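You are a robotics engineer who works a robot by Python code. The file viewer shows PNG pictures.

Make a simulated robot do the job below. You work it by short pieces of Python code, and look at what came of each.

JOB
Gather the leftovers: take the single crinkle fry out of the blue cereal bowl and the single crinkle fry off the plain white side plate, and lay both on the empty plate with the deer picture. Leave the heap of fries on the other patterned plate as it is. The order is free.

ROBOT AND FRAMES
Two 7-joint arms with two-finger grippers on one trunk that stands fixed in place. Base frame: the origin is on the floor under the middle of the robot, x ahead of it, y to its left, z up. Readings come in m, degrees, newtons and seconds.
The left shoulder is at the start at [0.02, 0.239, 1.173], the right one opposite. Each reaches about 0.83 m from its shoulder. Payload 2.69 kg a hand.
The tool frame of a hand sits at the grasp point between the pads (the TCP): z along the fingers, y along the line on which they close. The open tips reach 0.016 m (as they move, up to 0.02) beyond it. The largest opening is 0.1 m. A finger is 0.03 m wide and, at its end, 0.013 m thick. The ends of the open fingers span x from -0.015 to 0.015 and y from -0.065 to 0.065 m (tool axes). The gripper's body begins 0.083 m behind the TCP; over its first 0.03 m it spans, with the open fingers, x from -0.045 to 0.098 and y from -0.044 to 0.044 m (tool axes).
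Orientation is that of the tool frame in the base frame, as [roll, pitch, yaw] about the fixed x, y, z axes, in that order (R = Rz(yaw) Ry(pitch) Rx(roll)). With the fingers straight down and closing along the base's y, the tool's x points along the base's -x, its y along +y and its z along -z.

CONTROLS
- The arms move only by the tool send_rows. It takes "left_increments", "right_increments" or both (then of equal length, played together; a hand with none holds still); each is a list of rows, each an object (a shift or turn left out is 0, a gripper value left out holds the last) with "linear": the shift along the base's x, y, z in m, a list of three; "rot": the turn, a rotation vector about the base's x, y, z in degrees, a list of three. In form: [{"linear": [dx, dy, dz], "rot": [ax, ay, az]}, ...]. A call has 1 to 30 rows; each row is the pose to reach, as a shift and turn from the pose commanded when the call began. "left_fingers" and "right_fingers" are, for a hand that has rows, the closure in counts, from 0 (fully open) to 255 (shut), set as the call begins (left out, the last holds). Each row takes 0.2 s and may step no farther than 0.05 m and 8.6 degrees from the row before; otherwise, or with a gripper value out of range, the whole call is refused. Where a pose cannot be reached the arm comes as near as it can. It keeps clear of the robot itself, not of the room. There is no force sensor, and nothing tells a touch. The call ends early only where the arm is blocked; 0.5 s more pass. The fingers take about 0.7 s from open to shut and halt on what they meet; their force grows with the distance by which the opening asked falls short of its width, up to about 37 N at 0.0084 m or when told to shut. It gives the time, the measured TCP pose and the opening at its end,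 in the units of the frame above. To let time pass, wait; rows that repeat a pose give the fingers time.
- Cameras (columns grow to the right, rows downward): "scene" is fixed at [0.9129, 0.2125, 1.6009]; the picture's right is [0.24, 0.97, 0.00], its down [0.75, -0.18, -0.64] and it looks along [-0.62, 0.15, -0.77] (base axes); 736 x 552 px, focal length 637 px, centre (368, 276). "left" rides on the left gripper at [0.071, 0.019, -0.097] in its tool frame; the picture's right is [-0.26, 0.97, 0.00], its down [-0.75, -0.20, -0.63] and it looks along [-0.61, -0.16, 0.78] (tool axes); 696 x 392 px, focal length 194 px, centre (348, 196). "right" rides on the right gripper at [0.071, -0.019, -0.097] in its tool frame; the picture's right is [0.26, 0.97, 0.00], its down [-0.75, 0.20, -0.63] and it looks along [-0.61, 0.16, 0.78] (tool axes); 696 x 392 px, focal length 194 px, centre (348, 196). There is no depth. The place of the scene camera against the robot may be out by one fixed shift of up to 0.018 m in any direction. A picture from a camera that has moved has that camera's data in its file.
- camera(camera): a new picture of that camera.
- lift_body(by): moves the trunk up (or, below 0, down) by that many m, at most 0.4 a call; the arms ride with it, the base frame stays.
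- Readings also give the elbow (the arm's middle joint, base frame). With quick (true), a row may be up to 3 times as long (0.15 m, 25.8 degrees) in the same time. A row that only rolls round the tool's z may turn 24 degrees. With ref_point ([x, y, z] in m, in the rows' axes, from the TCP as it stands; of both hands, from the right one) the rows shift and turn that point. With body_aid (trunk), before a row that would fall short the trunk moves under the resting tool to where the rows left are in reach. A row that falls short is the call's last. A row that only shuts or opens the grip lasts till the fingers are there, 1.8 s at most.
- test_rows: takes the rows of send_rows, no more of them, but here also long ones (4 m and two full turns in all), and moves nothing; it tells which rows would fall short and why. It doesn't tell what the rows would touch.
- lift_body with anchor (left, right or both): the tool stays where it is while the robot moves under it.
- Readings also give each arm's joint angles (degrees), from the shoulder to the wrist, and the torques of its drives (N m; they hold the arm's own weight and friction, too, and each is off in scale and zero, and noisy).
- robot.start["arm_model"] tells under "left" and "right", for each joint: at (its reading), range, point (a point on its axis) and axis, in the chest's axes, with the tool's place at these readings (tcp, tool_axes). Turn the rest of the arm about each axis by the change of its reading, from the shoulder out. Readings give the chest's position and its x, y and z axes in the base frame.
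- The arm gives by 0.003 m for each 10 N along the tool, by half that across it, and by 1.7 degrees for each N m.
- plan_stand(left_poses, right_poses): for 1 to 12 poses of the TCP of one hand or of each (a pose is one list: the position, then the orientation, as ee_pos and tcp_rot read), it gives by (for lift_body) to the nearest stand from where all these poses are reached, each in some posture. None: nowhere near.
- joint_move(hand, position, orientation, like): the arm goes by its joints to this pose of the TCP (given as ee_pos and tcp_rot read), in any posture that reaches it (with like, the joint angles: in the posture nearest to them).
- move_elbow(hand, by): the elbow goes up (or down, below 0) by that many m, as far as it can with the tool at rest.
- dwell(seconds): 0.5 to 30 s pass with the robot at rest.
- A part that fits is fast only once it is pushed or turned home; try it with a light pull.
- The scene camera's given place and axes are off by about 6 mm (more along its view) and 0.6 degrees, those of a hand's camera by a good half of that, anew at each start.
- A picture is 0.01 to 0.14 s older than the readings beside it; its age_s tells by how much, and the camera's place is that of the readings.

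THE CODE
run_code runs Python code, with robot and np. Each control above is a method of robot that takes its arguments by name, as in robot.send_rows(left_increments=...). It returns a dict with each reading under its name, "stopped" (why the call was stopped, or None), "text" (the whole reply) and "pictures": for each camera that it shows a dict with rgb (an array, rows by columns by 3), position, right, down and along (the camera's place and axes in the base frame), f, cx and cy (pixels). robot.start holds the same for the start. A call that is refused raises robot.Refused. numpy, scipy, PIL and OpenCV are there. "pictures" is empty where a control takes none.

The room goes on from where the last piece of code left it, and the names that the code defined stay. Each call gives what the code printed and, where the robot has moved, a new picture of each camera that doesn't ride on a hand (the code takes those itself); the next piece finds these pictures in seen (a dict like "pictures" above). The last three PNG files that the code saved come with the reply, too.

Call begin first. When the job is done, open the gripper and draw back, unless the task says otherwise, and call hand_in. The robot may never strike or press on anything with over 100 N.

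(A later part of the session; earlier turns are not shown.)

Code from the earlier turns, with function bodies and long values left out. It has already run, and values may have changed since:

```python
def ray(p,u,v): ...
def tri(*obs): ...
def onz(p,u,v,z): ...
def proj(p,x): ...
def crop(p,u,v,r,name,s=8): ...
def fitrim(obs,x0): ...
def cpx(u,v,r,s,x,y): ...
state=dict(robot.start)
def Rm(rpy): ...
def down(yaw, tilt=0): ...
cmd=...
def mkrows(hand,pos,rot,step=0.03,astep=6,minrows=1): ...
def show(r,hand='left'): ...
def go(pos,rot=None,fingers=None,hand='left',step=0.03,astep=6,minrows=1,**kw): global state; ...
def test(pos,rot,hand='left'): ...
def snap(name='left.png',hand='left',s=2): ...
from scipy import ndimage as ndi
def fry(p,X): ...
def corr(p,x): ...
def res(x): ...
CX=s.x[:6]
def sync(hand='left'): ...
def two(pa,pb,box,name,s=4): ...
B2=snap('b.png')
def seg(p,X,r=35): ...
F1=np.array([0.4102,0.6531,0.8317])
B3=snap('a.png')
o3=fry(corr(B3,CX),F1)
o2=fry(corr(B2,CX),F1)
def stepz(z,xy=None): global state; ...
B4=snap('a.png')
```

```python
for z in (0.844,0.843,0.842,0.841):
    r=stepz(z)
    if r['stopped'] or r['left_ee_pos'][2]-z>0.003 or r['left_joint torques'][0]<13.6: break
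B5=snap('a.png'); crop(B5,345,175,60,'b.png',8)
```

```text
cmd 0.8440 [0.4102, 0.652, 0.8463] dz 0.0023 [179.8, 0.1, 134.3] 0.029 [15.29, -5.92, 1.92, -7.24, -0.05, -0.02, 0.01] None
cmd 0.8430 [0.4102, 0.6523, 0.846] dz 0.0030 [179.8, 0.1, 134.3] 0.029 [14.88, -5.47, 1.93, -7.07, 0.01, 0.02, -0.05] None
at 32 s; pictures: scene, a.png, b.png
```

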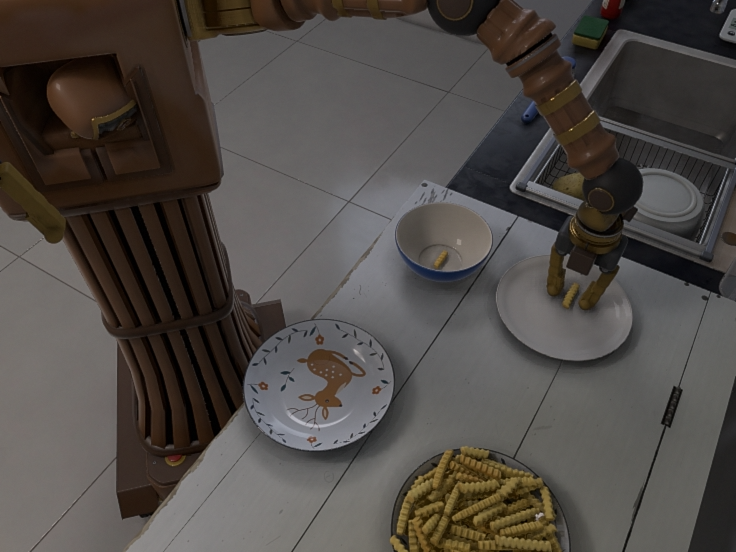

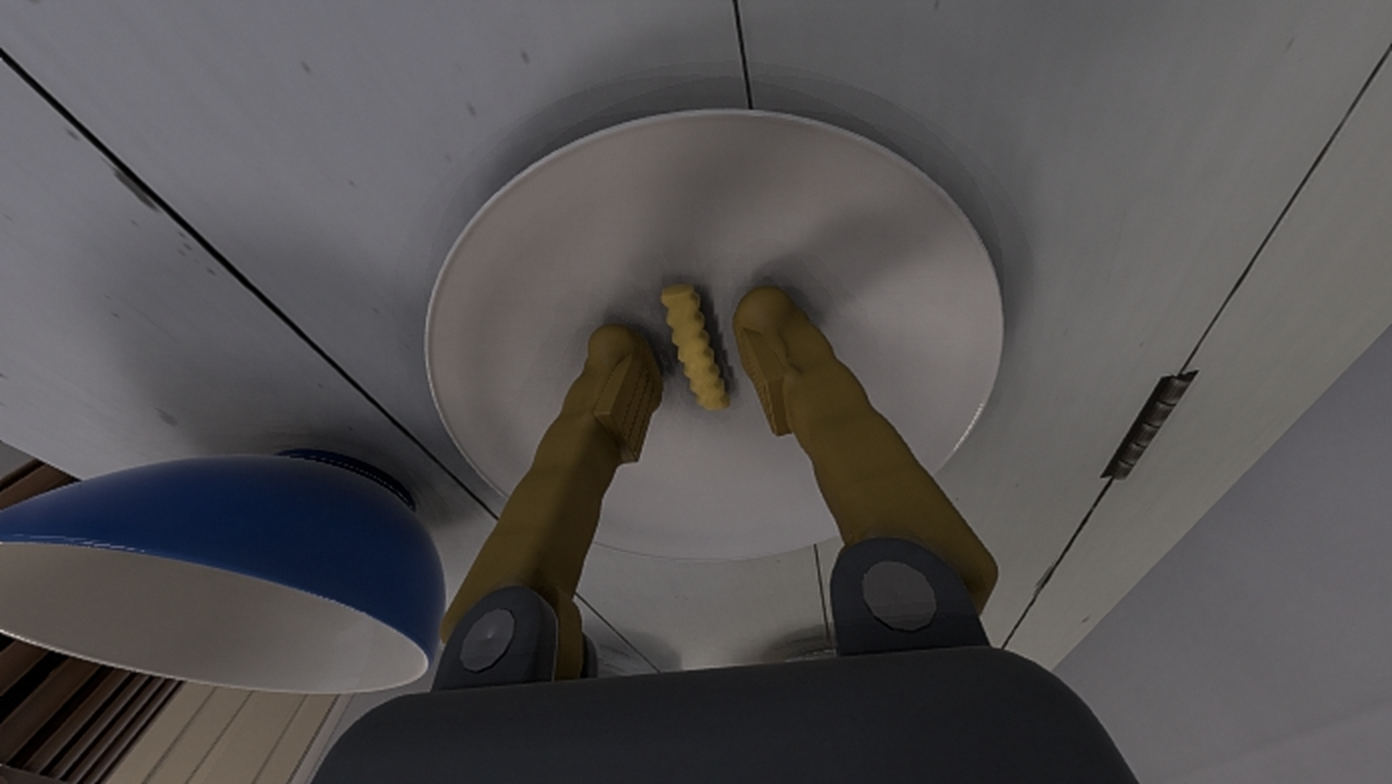

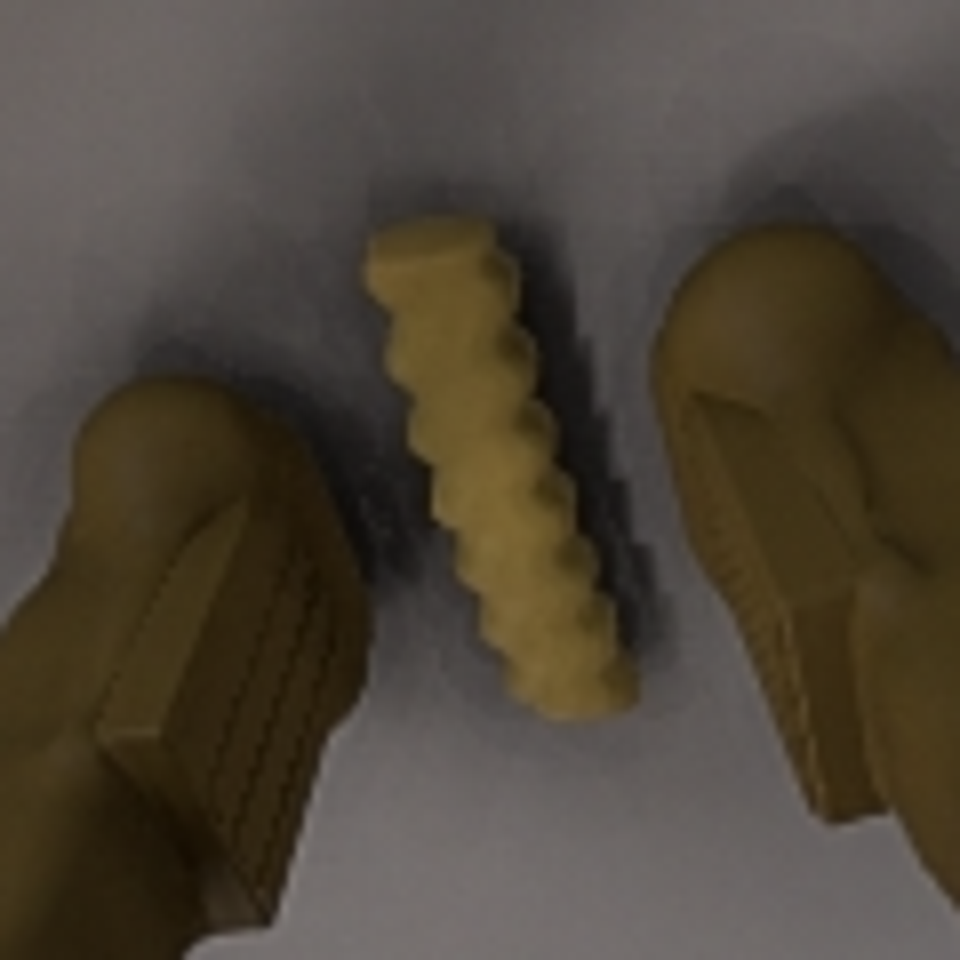

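```python
stepz(0.845)
def grip(c,n=5):
    global state
    r=robot.send_rows(left_increments=[{'linear':[0,0,0]}]*n,left_fingers=c); state=r; show(r); return r
grip(215)
grip(240)
B6=snap('a.png'); crop(B6,345,175,60,'b.png',8)
```

```text
cmd 0.8450 [0.4112, 0.6535, 0.8466] dz 0.0016 [179.8, 0.1, 134.3] 0.029 [15.99, -6.05, 1.53, -6.79, -0.12, 0.07, 0.04] None
t 34.3 stopped None pos [0.4109, 0.6531, 0.8469] rot [179.9, 0.2, 134.3] w 0.0161 
  q [116.4, 53.2, -4.7, 59.1, -20.6, -48.1, -83.4] tau [15.6, -6.23, 1.85, -7.0, 0.01, -0.02, -0.02] elbow [0.2036, 0.4982, 1.2317]
t 40.3 stopped None pos [0.4117, 0.6527, 0.8487] rot [-180.0, 0.4, 134.3] w 0.0051 
  q [116.5, 53.3, -4.6, 58.6, -20.6, -48.7, -83.6] tau [13.12, -5.39, 1.61, -5.56, -0.03, 0.05, 0.0] elbow [0.2036, 0.4982, 1.2317]
at 40 s; pictures: scene, a.png, b.png
```

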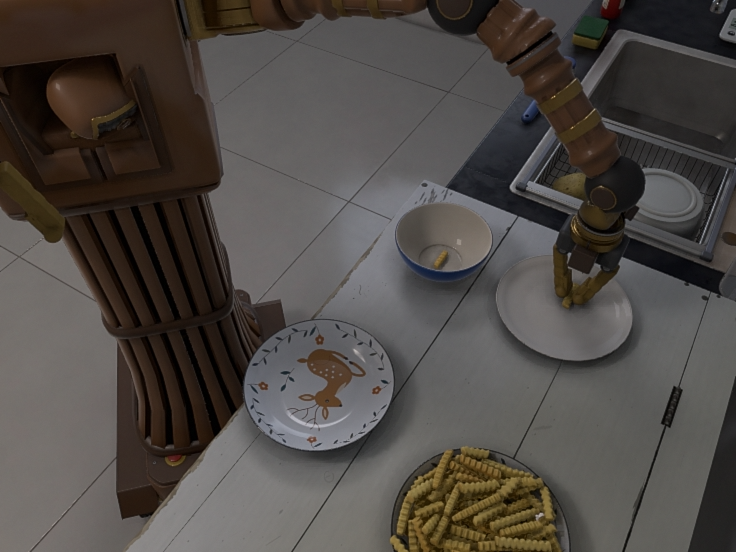

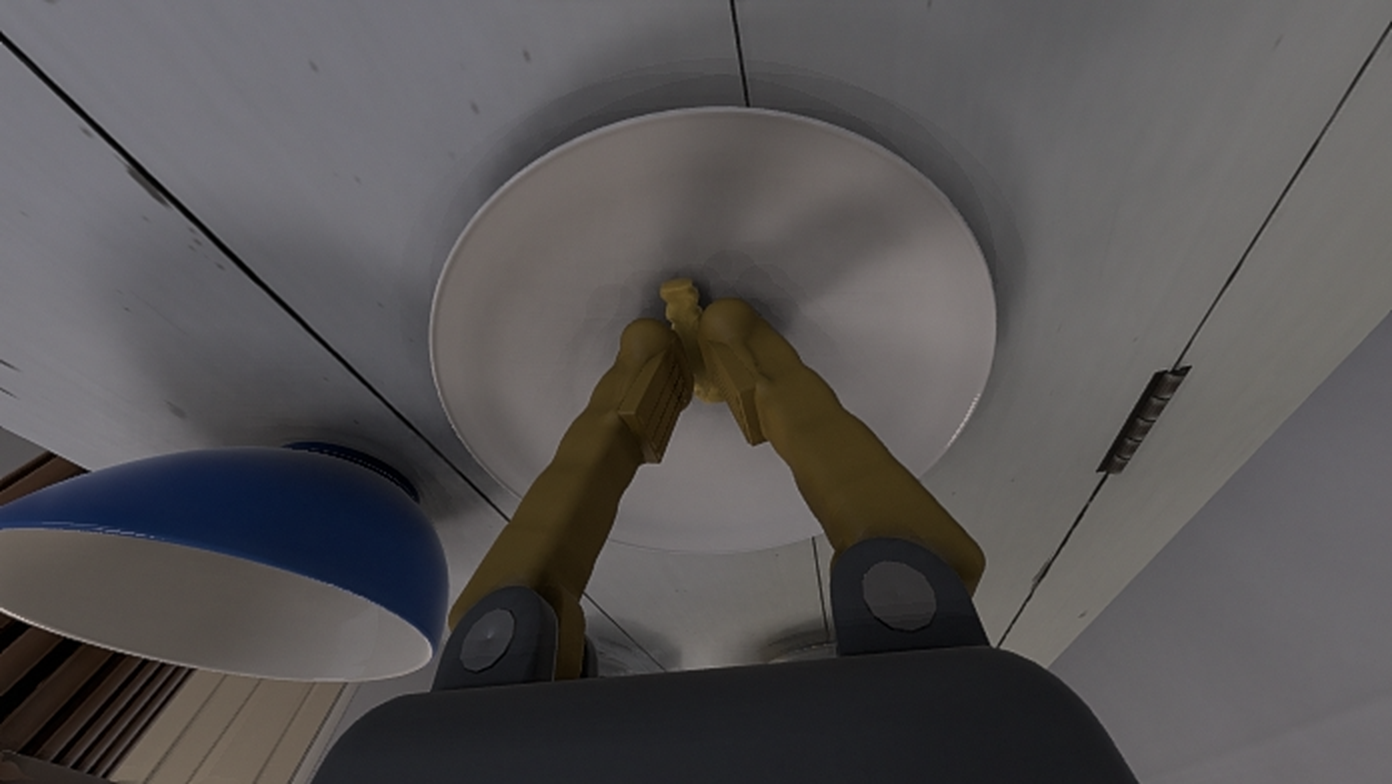

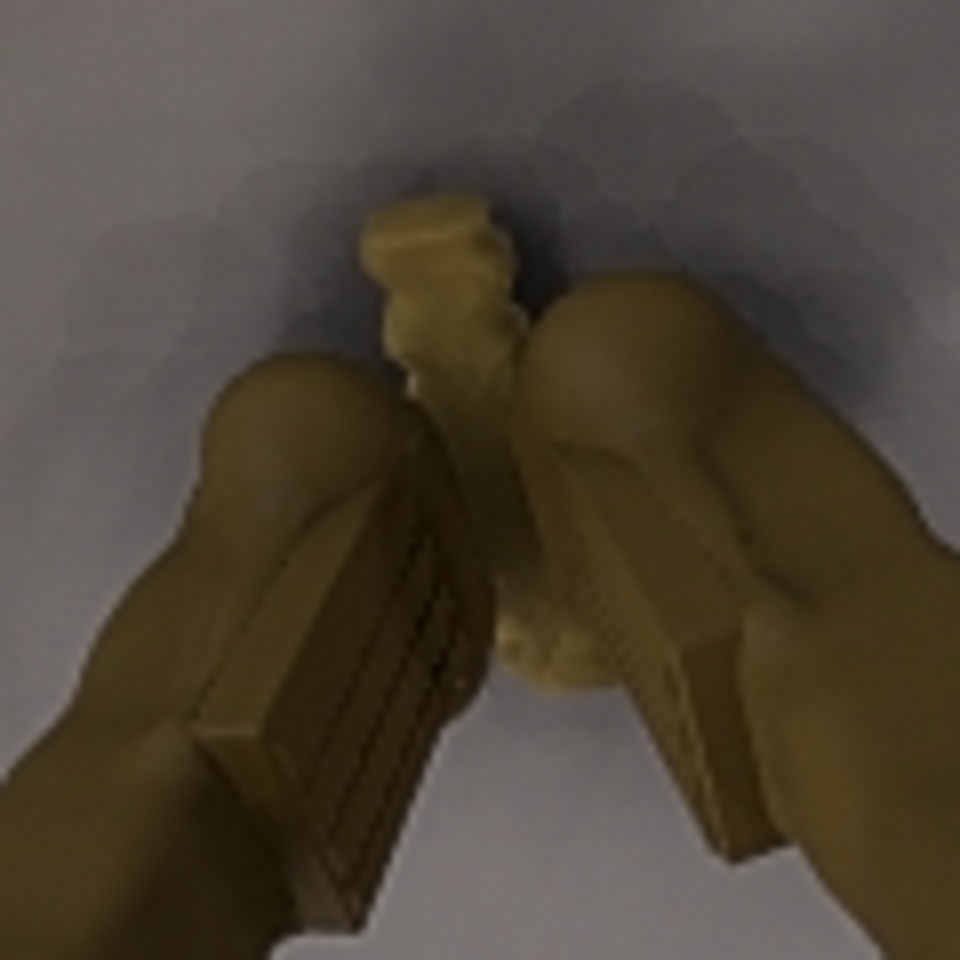

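```python
grip(195,n=2)
def stepz(z,xy=None,n=3):
    global state
    p=cmd['left'][0].copy(); p[2]=z
    if xy is not None: p[:2]=xy
    rows=mkrows('left',p,cmd['left'][1],step=0.008); rows+= [rows[-1]]*(n-1)
    r=robot.send_rows(left_increments=rows); state=r
    cmd['left'][0]=p
    print('t',r['time_s'],'cmd %.4f'%z,r['left_ee_pos'],'dz %.4f'%(r['left_ee_pos'][2]-z),r['left_tcp_rot'],r['left_width'],r['left_joint torques'],r['stopped'])
    return r
def touch(r): 
    t=r['left_joint torques']; return t[3]>-6.3 or t[0]<13.8
for z in (0.8435,0.842,0.841,0.840,0.839):
    r=stepz(z)
    if r['stopped'] or touch(r): break
B7=snap('a.png'); crop(B7,345,175,60,'b.png',8)
```

```text
t 41.1 stopped None pos [0.4115, 0.6523, 0.8469] rot [179.7, 0.2, 134.2] w 0.0238 
  q [116.5, 53.2, -4.9, 59.3, -20.7, -47.8, -83.3] tau [16.0, -6.55, 1.69, -6.58, -0.05, 0.03, 0.03] elbow [0.2047, 0.4955, 1.235]
t 41.8 cmd 0.8435 [0.4109, 0.6527, 0.8445] dz 0.0010 [179.7, 0.2, 134.2] 0.0239 [14.19, -6.43, 1.94, -5.88, 0.11, -0.15, 0.03] None
at 42 s; pictures: scene, a.png, b.png
```

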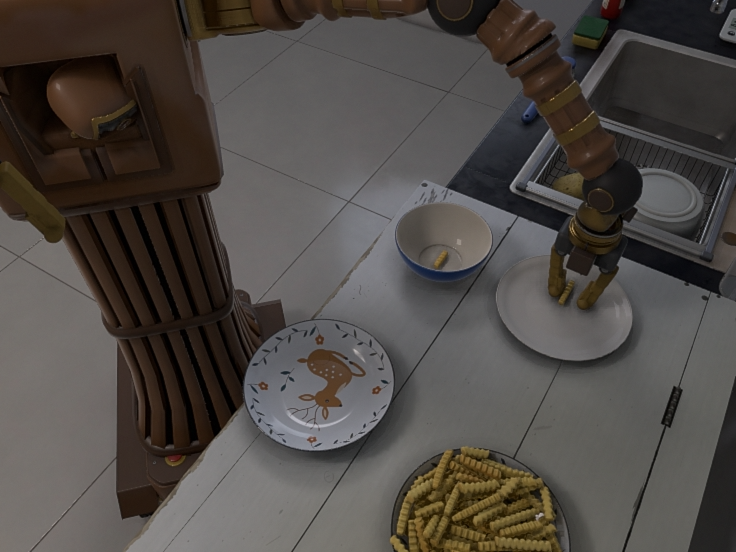

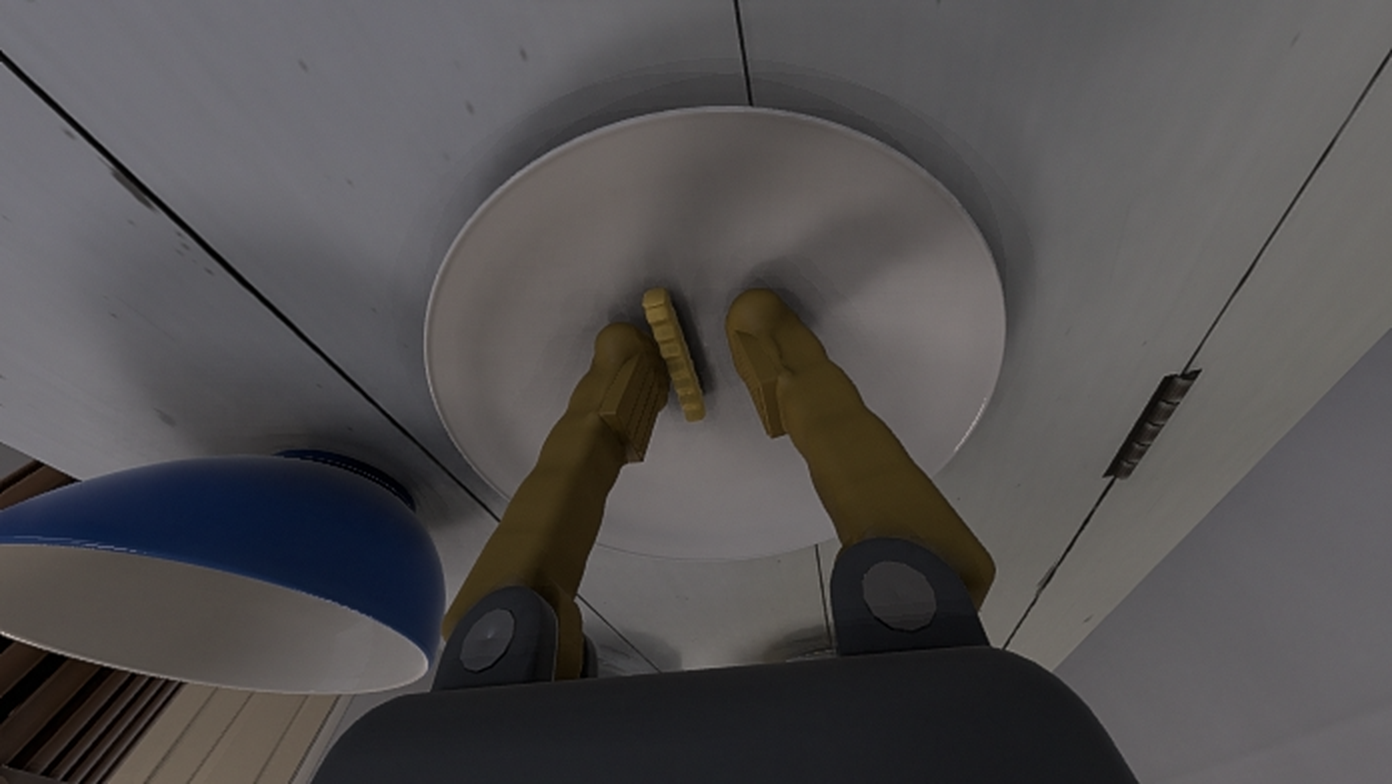

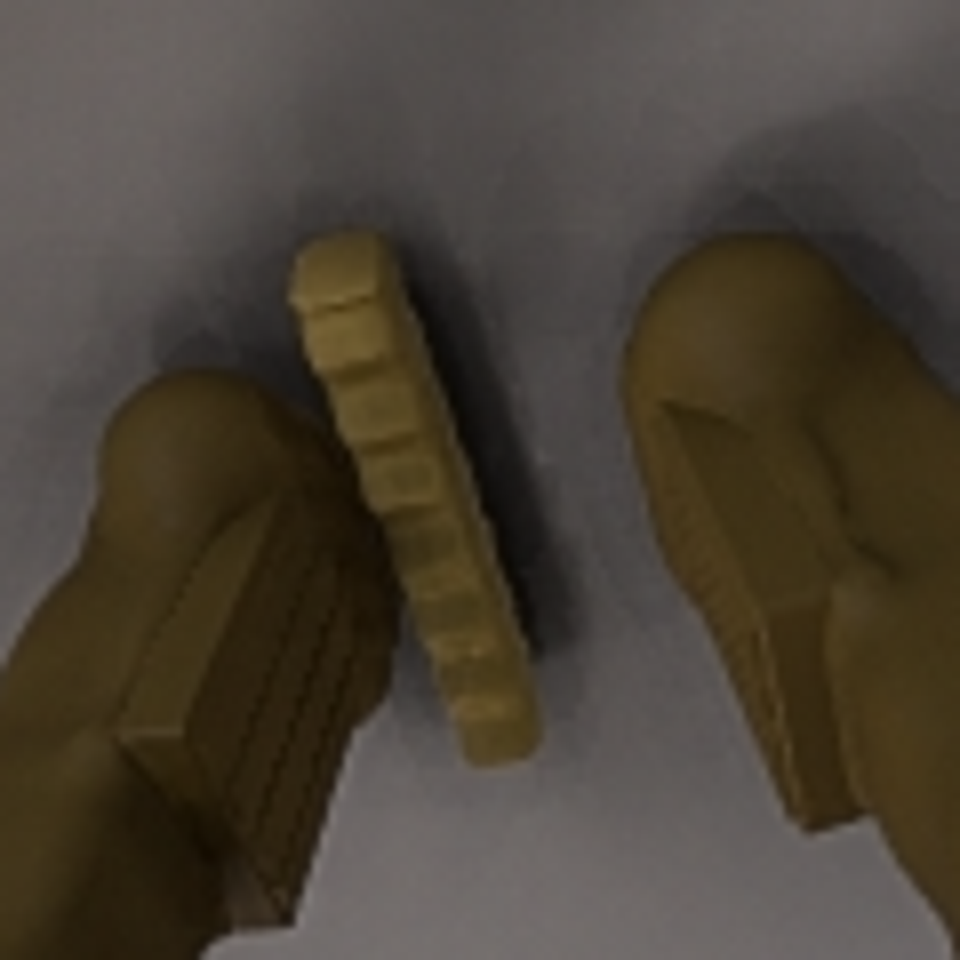

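```python
c7=corr(B7,CX)
a=onz(c7,327.3,152.5,0.835);b=onz(c7,347.5,209,0.835); m=(a+b)/2
ex=np.array([np.cos(np.radians(-45.5)),np.sin(np.radians(-45.5)),0]); ey=np.array([-ex[1],ex[0],0])
d=m-np.array(state['left_ee_pos']); print(a,b,d@ex,d@ey,np.degrees(np.arctan2(*(b-a)[[1,0]])))
stepz(0.8455)
stepz(0.8455,xy=(cmd['left'][0]+ey*(d@ey))[:2])
stepz(0.8442)
B8=snap('a.png'); crop(B8,345,175,60,'b.png',8)
```

```text
[0.38920065 0.66372887 0.835     ] [0.42362656 0.62794843 0.835     ] 0.0017493035049462994 -0.008009107729665494 -46.10530741225508
t 42.7 cmd 0.8455 [0.4114, 0.6529, 0.8465] dz 0.0010 [179.7, 0.2, 134.2] 0.0242 [15.66, -5.84, 1.99, -7.55, -0.01, -0.14, -0.04] None
t 43.6 cmd 0.8455 [0.4063, 0.6471, 0.8468] dz 0.0013 [179.6, 0.4, 134.3] 0.0242 [15.29, -7.14, 1.97, -7.02, 0.0, -0.14, -0.02] None
t 44.3 cmd 0.8442 [0.4064, 0.6471, 0.8457] dz 0.0015 [179.7, 0.1, 134.3] 0.0242 [15.15, -7.14, 1.94, -6.82, -0.01, 0.07, 0.02] None
at 44 s; pictures: scene, a.png, b.png
```

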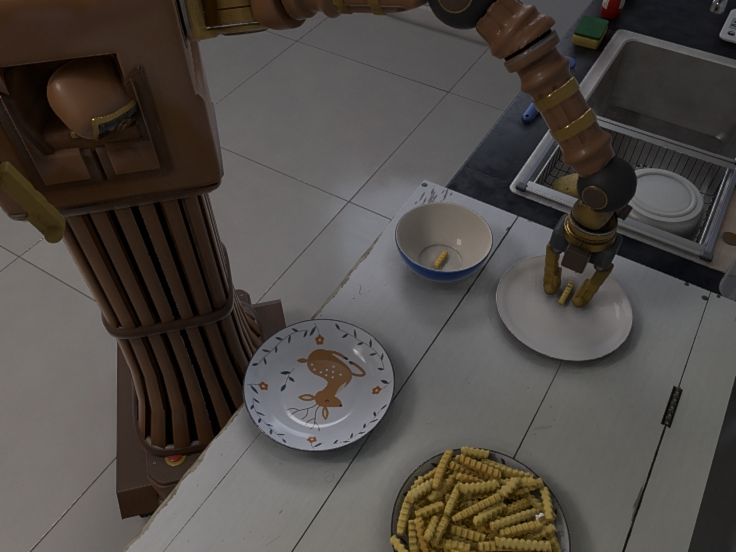

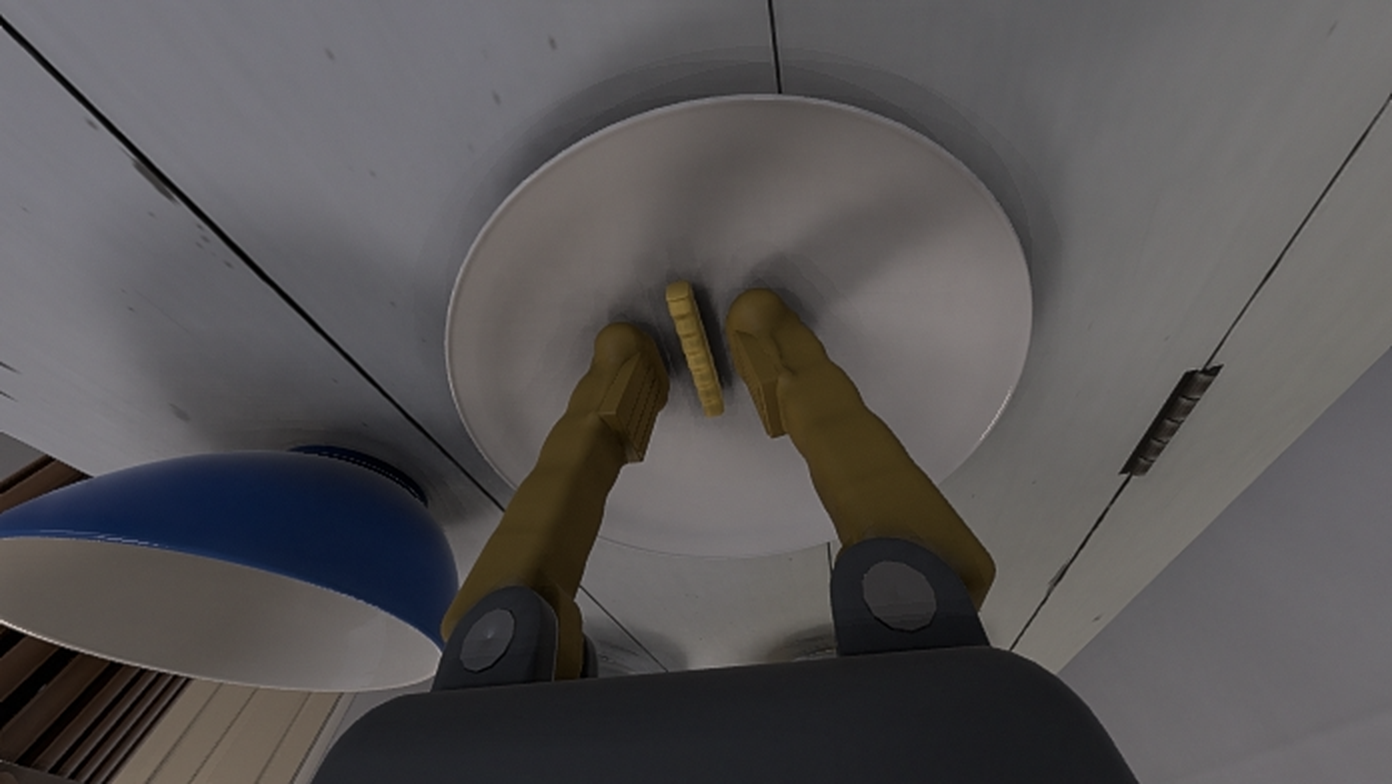

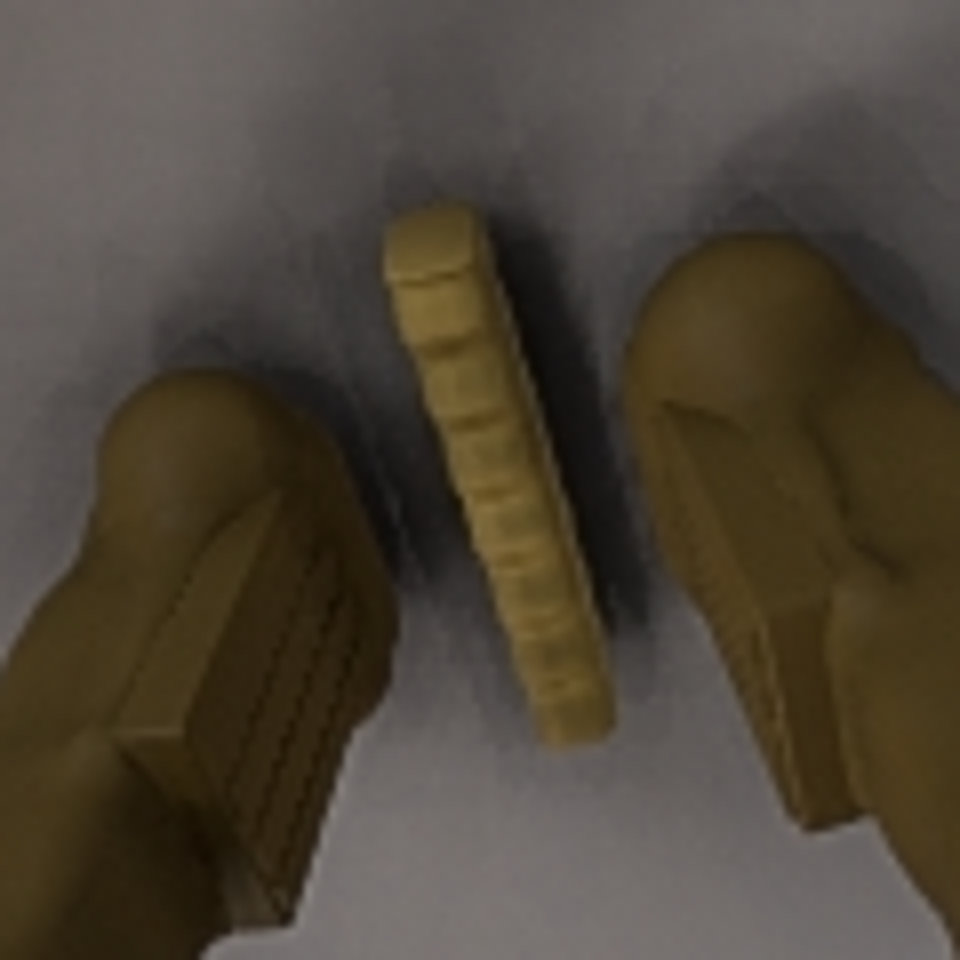

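```python
stepz(0.8437)
grip(222,n=2)
grip(245,n=2)
B9=snap('a.png'); crop(B9,345,175,60,'b.png',8)
```

```text
t 45.0 cmd 0.8437 [0.4051, 0.6478, 0.8463] dz 0.0026 [179.7, 0.1, 134.3] 0.0242 [15.4, -6.65, 1.82, -6.51, -0.02, -0.06, 0.0] None
t 46.0 stopped None pos [0.4074, 0.6482, 0.8448] rot [179.8, 0.2, 134.2] w 0.0126 
  q [118.4, 53.3, -6.3, 62.2, -21.4, -46.3, -82.6] tau [15.72, -6.23, 1.67, -6.57, -0.07, -0.08, -0.02] elbow [0.2015, 0.4987, 1.2376]
t 46.8 stopped None pos [0.4055, 0.646, 0.8437] rot [179.5, 0.2, 134.2] w 0.0081 
  q [118.9, 53.1, -6.8, 62.9, -21.6, -45.6, -82.3] tau [14.48, -6.65, 2.06, -6.66, 0.02, -0.06, 0.0] elbow [0.2019, 0.5019, 1.2424]
at 47 s; pictures: scene, a.png, b.png
```

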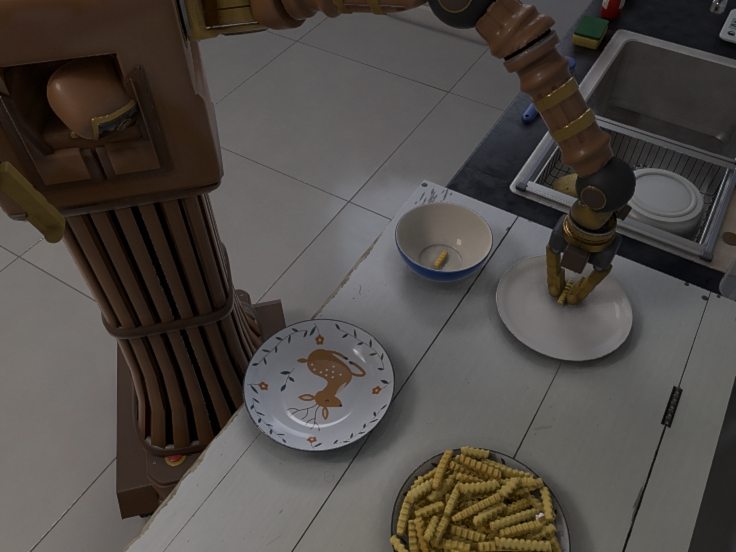

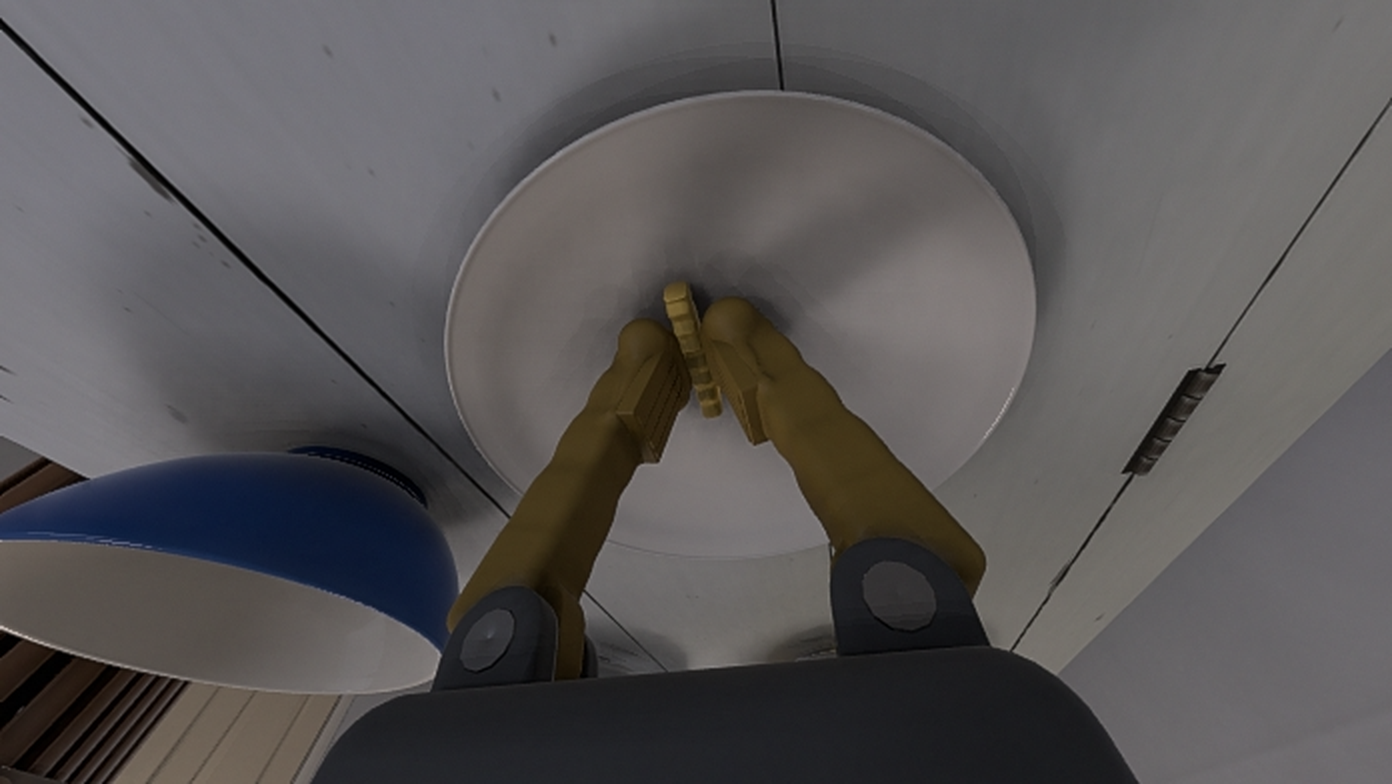

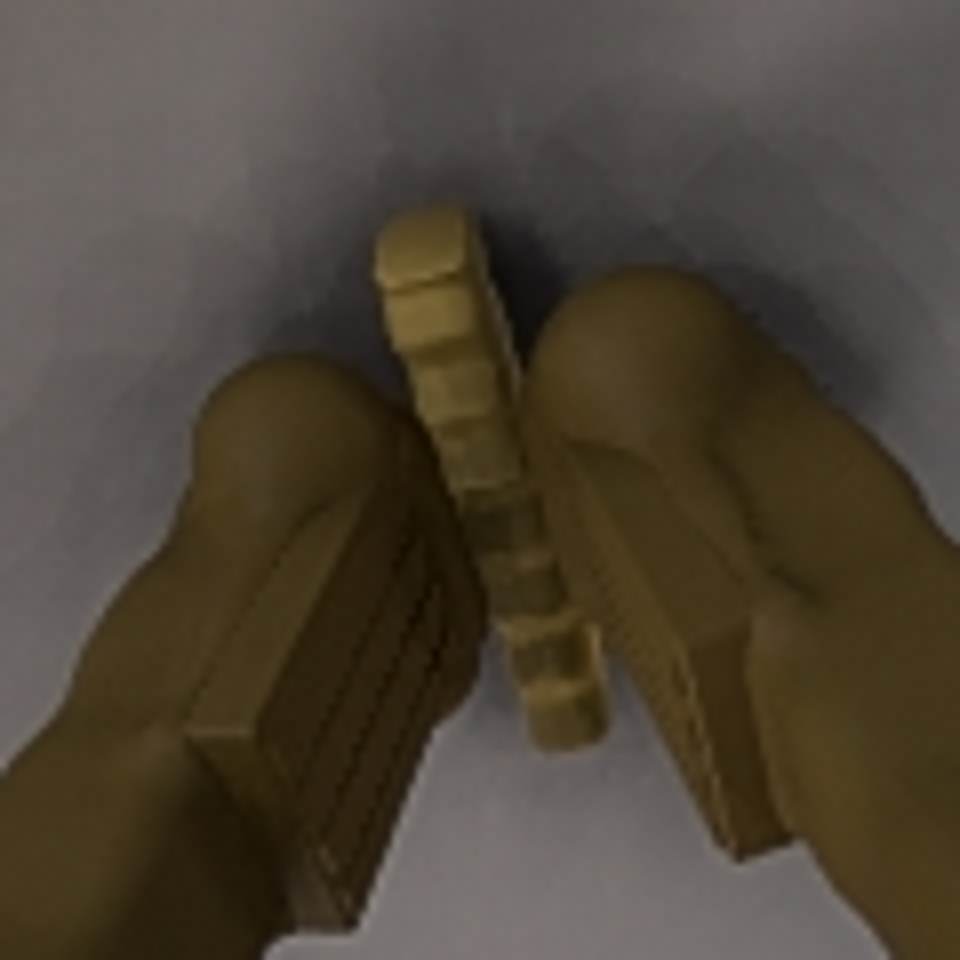

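```python
p=cmd['left'][0].copy(); p[2]=0.859
go(p,step=0.004)
B10=snap('a.png'); crop(B10,345,175,60,'b.png',8)
```

```text
t 48.1 stopped None pos [0.4064, 0.6478, 0.8585] rot [179.6, 0.2, 134.2] w 0.0081 
  q [121.9, 52.9, -8.5, 63.8, -22.2, -46.8, -81.9] tau [15.57, -7.82, 1.72, -6.94, -0.08, -0.1, 0.04] elbow [0.1994, 0.4956, 1.2512]
at 48 s; pictures: scene, a.png, b.png
```

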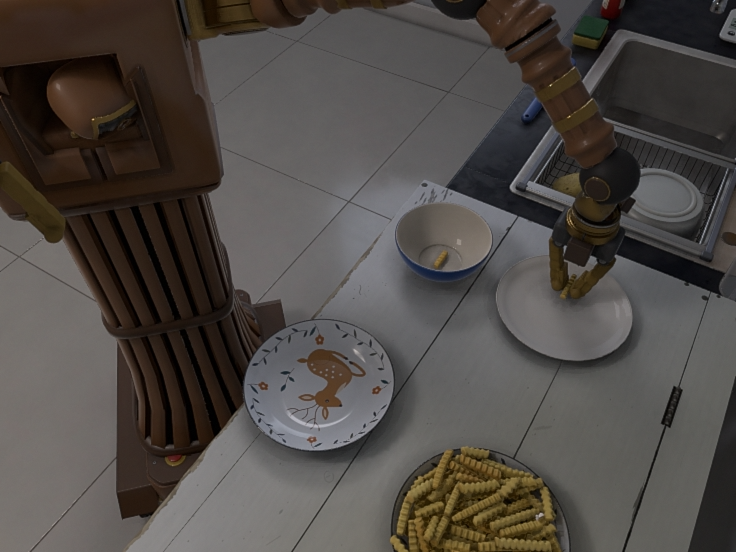

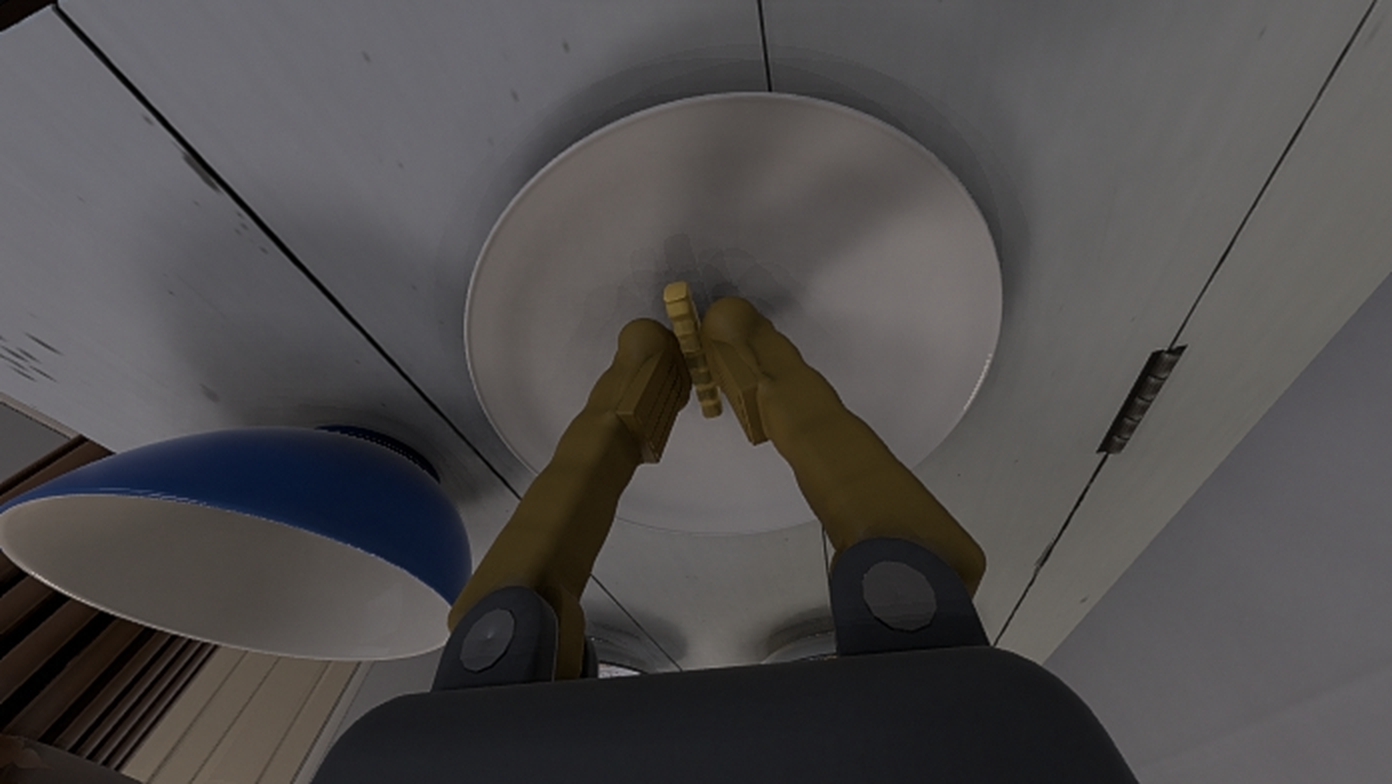

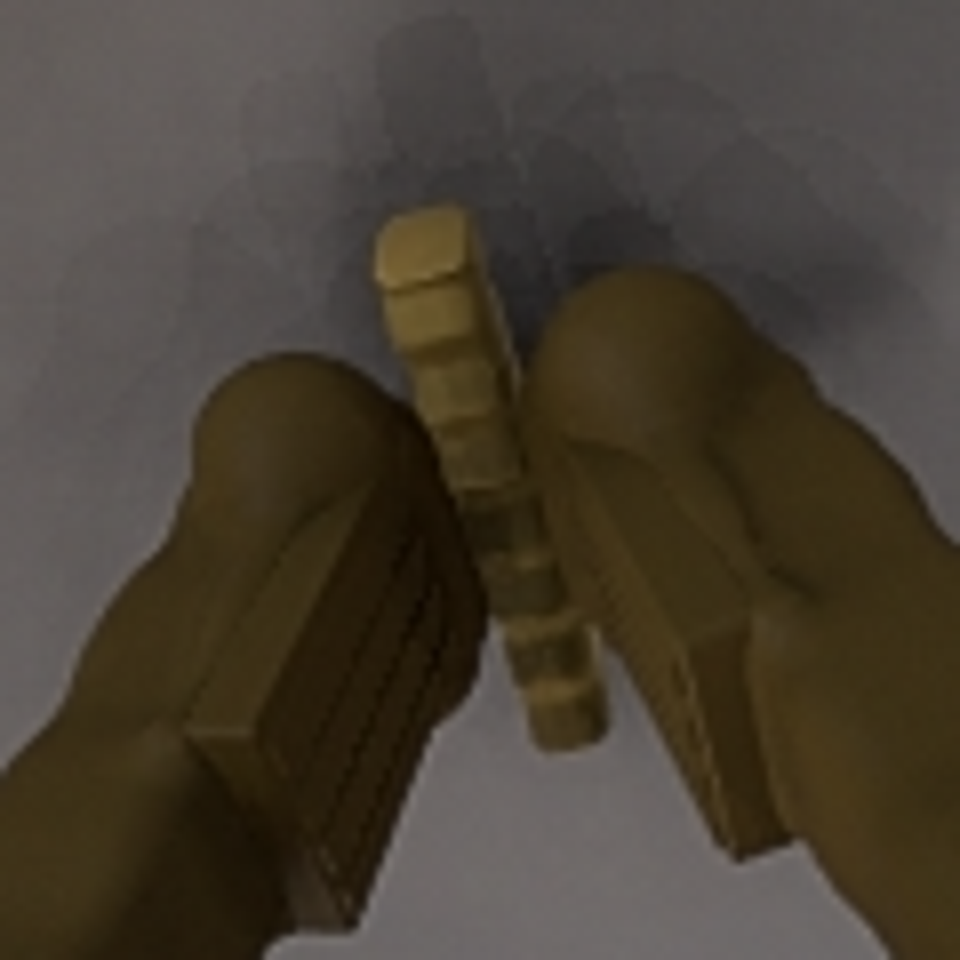

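```python
p=cmd['left'][0].copy(); p[2]=0.92
go(p,step=0.015)
test([0.475,0.25,0.92],down(-45.5))
go([0.45,0.55,0.92],step=0.025)
go([0.47,0.33,0.92],step=0.025)
C1=snap('a.png')
go([0.475,0.25,0.92],step=0.02)
C2=snap('b.png')
```

```text
t 49.5 stopped None pos [0.405, 0.6473, 0.9196] rot [179.5, 0.2, 134.2] w 0.0081 
  q [134.0, 51.0, -15.1, 67.5, -24.0, -51.5, -80.5] tau [14.6, -10.23, 2.54, -7.56, 0.0, -0.06, 0.0] elbow [0.1798, 0.4957, 1.2913]
every row is in reach
t 51.4 stopped None pos [0.4523, 0.5493, 0.9209] rot [179.5, 0.1, 134.2] w 0.0081 
  q [132.9, 39.4, -12.0, 78.9, -21.6, -45.0, -68.8] tau [17.74, -7.01, 2.26, -7.01, -0.05, -0.02, -0.03] elbow [0.2207, 0.4495, 1.3175]
t 53.8 stopped None pos [0.4704, 0.3305, 0.9217] rot [179.6, 0.1, 134.3] w 0.0081 
  q [134.0, 14.3, -3.1, 101.0, -14.6, -31.2, -45.8] tau [18.66, -1.99, 1.48, -5.88, 0.04, -0.14, -0.03] elbow [0.2653, 0.3214, 1.3686]
t 55.4 stopped None pos [0.4755, 0.2515, 0.9213] rot [179.6, 0.0, 134.3] w 0.0081 
  q [133.2, 5.0, 2.5, 101.9, -10.9, -30.5, -38.4] tau [20.11, -0.87, 1.03, -5.54, 0.08, 0.07, 0.06] elbow [0.2731, 0.2657, 1.3748]
at 55 s; pictures: scene, a.png, b.png
```

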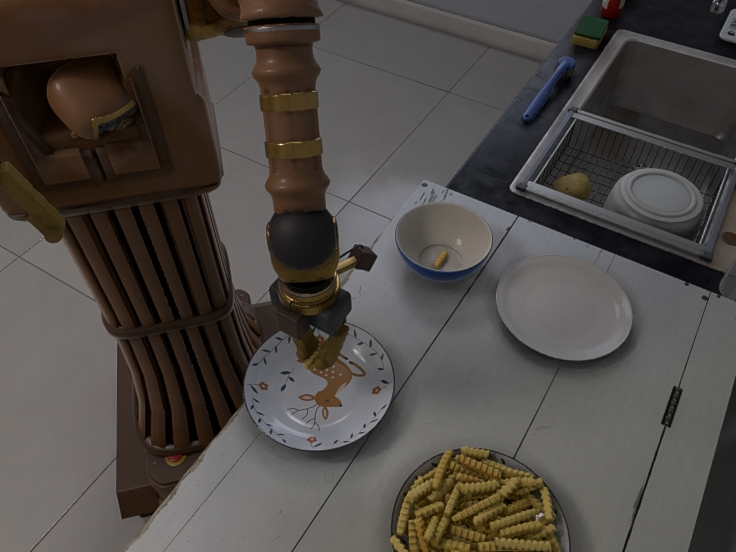

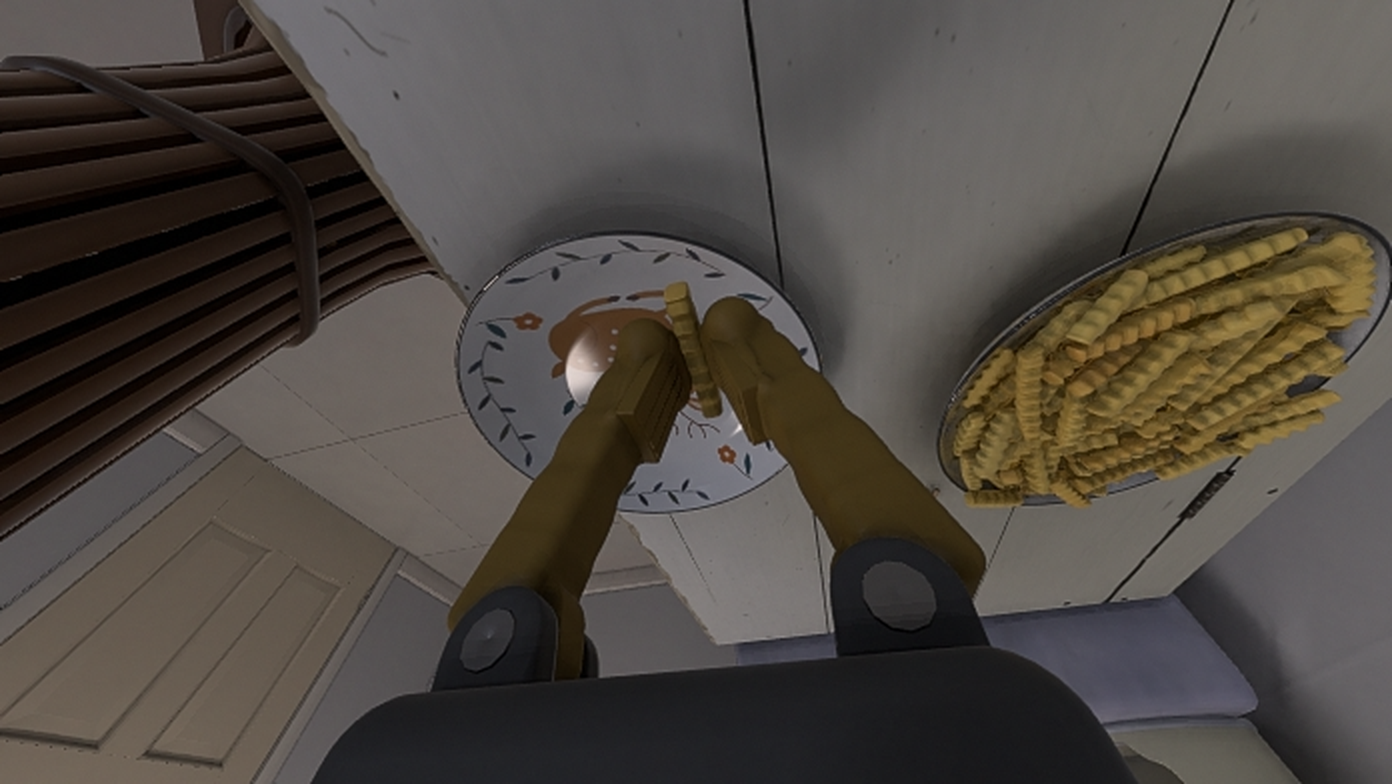

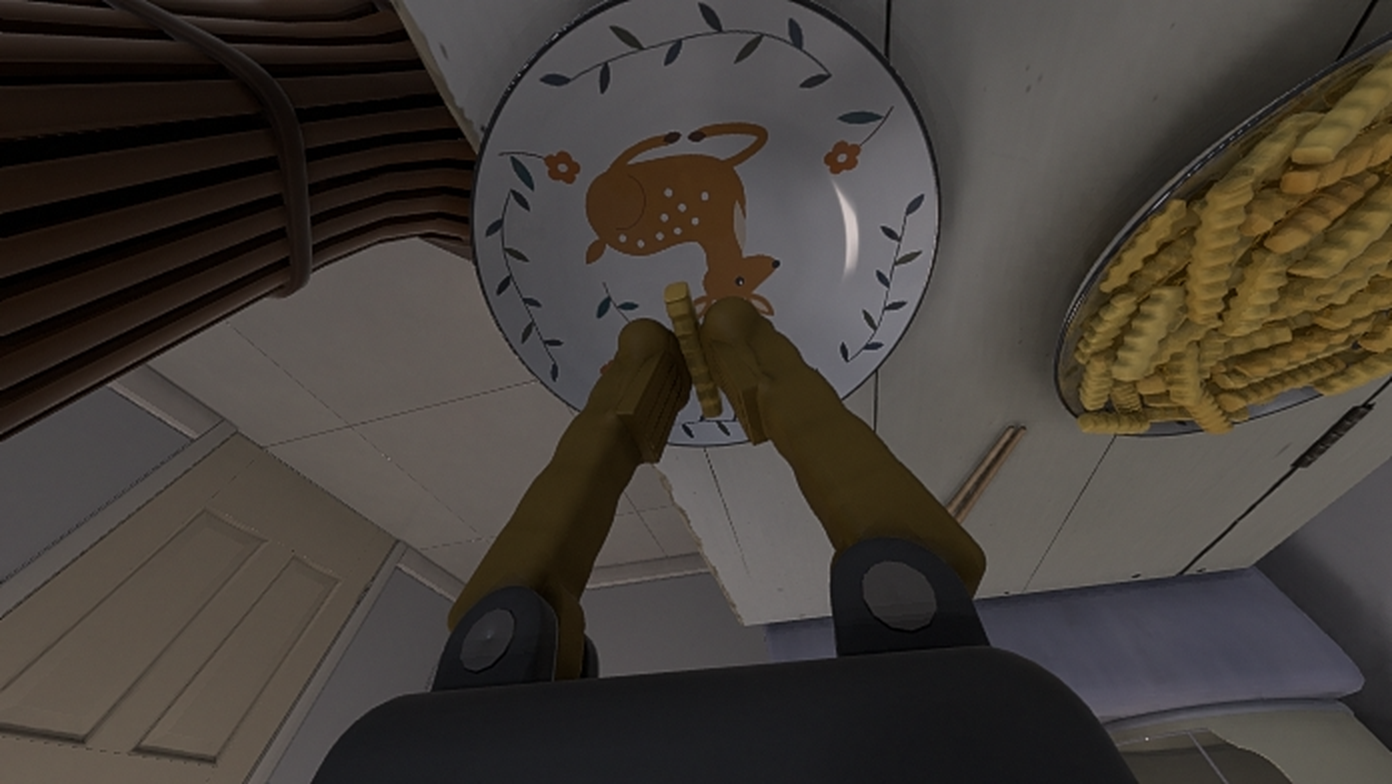

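```python
c1,c2=corr(C1,CX),corr(C2,CX)
for n,a,b in [('hoof1',(614,298.5),(672,137)),('hoof2',(632,297),(697,136)),('flower',(527,321),(562,167)),('leaf',(568,408),(603,311)),('tail',(558,370),(595,252)),('dot',(614,337),(668,192))]:
    print(n,tri((c1,a[0]/2,a[1]/2),(c2,b[0]/2,b[1]/2)))
print(fitrim([(c1,[(456,360),(620,231),(822,365),(660,513),(500,268),(760,275),(500,455),(750,490)]),(c2,[(472,210),(940,210),(700,446),(530,62),(890,65),(530,370),(880,365)])],[0.48,0.25,0.85,0.1]))
```

```text
hoof1 (array([0.4393, 0.2952, 0.8285]), [0.0001, 0.0001])
hoof2 (array([0.4478, 0.3005, 0.8283]), [0.0004, 0.0004])
flower (array([0.4035, 0.2638, 0.8349]), [0.0002, 0.0002])
leaf (array([0.4427, 0.2023, 0.823 ]), [0.0003, 0.0003])
tail (array([0.4274, 0.2331, 0.8265]), [0.0003, 0.0003])
dot (array([0.4473, 0.2771, 0.8349]), [0.0004, 0.0004])
(array([0.4802, 0.2505, 0.8534, 0.1015]), np.float64(0.001))
at 55 s; pictures: none, as the robot has not moved
```

```python
DC=np.array([0.4802,0.2505,0])
p=DC+0.016*ey; p[2]=0.865
go(p,step=0.012)
def probe(zs):
    base=[]
    for z in zs:
        r=stepz(z); t=np.array(r['left_joint torques'])
        if len(base)>=2:
            b=np.mean(base,0)
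            if r['stopped'] or (t[3]-b[3]>0.8 and b[0]-t[0]>0.6) or b[0]-t[0]>1.5 or r['left_ee_pos'][2]-z>0.004:
                print('touch'); return True
        base.append(t)
    return False
probe([0.855,0.852,0.850,0.848,0.8465,0.845,0.844,0.843])
C3=snap('a.png'); crop(C3,345,175,60,'b.png',8)
```

```text
t 56.9 stopped None pos [0.4929, 0.2622, 0.8672] rot [179.6, 0.1, 134.3] w 0.0081 
  q [123.6, 6.2, 2.2, 95.1, -11.6, -27.7, -39.5] tau [20.39, -0.24, 0.28, -5.55, -0.09, 0.04, -0.01] elbow [0.3031, 0.2748, 1.3249]
t 57.7 cmd 0.8550 [0.4938, 0.2623, 0.8568] dz 0.0018 [179.6, 0.2, 134.3] 0.0081 [20.91, -1.03, 0.73, -4.6, -0.06, 0.04, 0.0] None
t 58.4 cmd 0.8520 [0.4923, 0.2614, 0.8545] dz 0.0025 [179.6, 0.2, 134.3] 0.0081 [20.67, -0.84, 0.62, -5.0, -0.01, 0.0, 0.02] None
t 59.3 cmd 0.8500 [0.4921, 0.2628, 0.8523] dz 0.0023 [179.6, 0.2, 134.3] 0.0081 [20.59, -0.08, 0.53, -4.94, -0.02, 0.0, 0.05] None
t 60.1 cmd 0.8480 [0.4924, 0.2617, 0.8515] dz 0.0035 [179.6, 0.2, 134.3] 0.0081 [20.71, -0.98, 0.71, -5.2, 0.04, -0.06, 0.01] None
t 60.7 cmd 0.8465 [0.4924, 0.2626, 0.8486] dz 0.0021 [179.6, 0.2, 134.3] 0.0081 [20.73, -0.09, 0.53, -5.22, -0.01, 0.05, 0.01] None
t 61.7 cmd 0.8450 [0.4924, 0.263, 0.8482] dz 0.0032 [179.6, 0.2, 134.3] 0.0081 [21.68, -0.85, 0.72, -4.56, 0.03, 0.08, 0.03] None
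t 62.3 cmd 0.8440 [0.4923, 0.263, 0.8469] dz 0.0029 [179.6, 0.2, 134.3] 0.0081 [20.8, -0.24, 0.52, -5.19, 0.0, -0.02, 0.01] None
t 63.0 cmd 0.8430 [0.4937, 0.2613, 0.8463] dz 0.0033 [179.6, 0.3, 134.3] 0.0081 [20.09, -0.33, 1.25, -4.65, 0.06, 0.12, -0.03] None
at 63 s; pictures: scene, a.png, b.png
```

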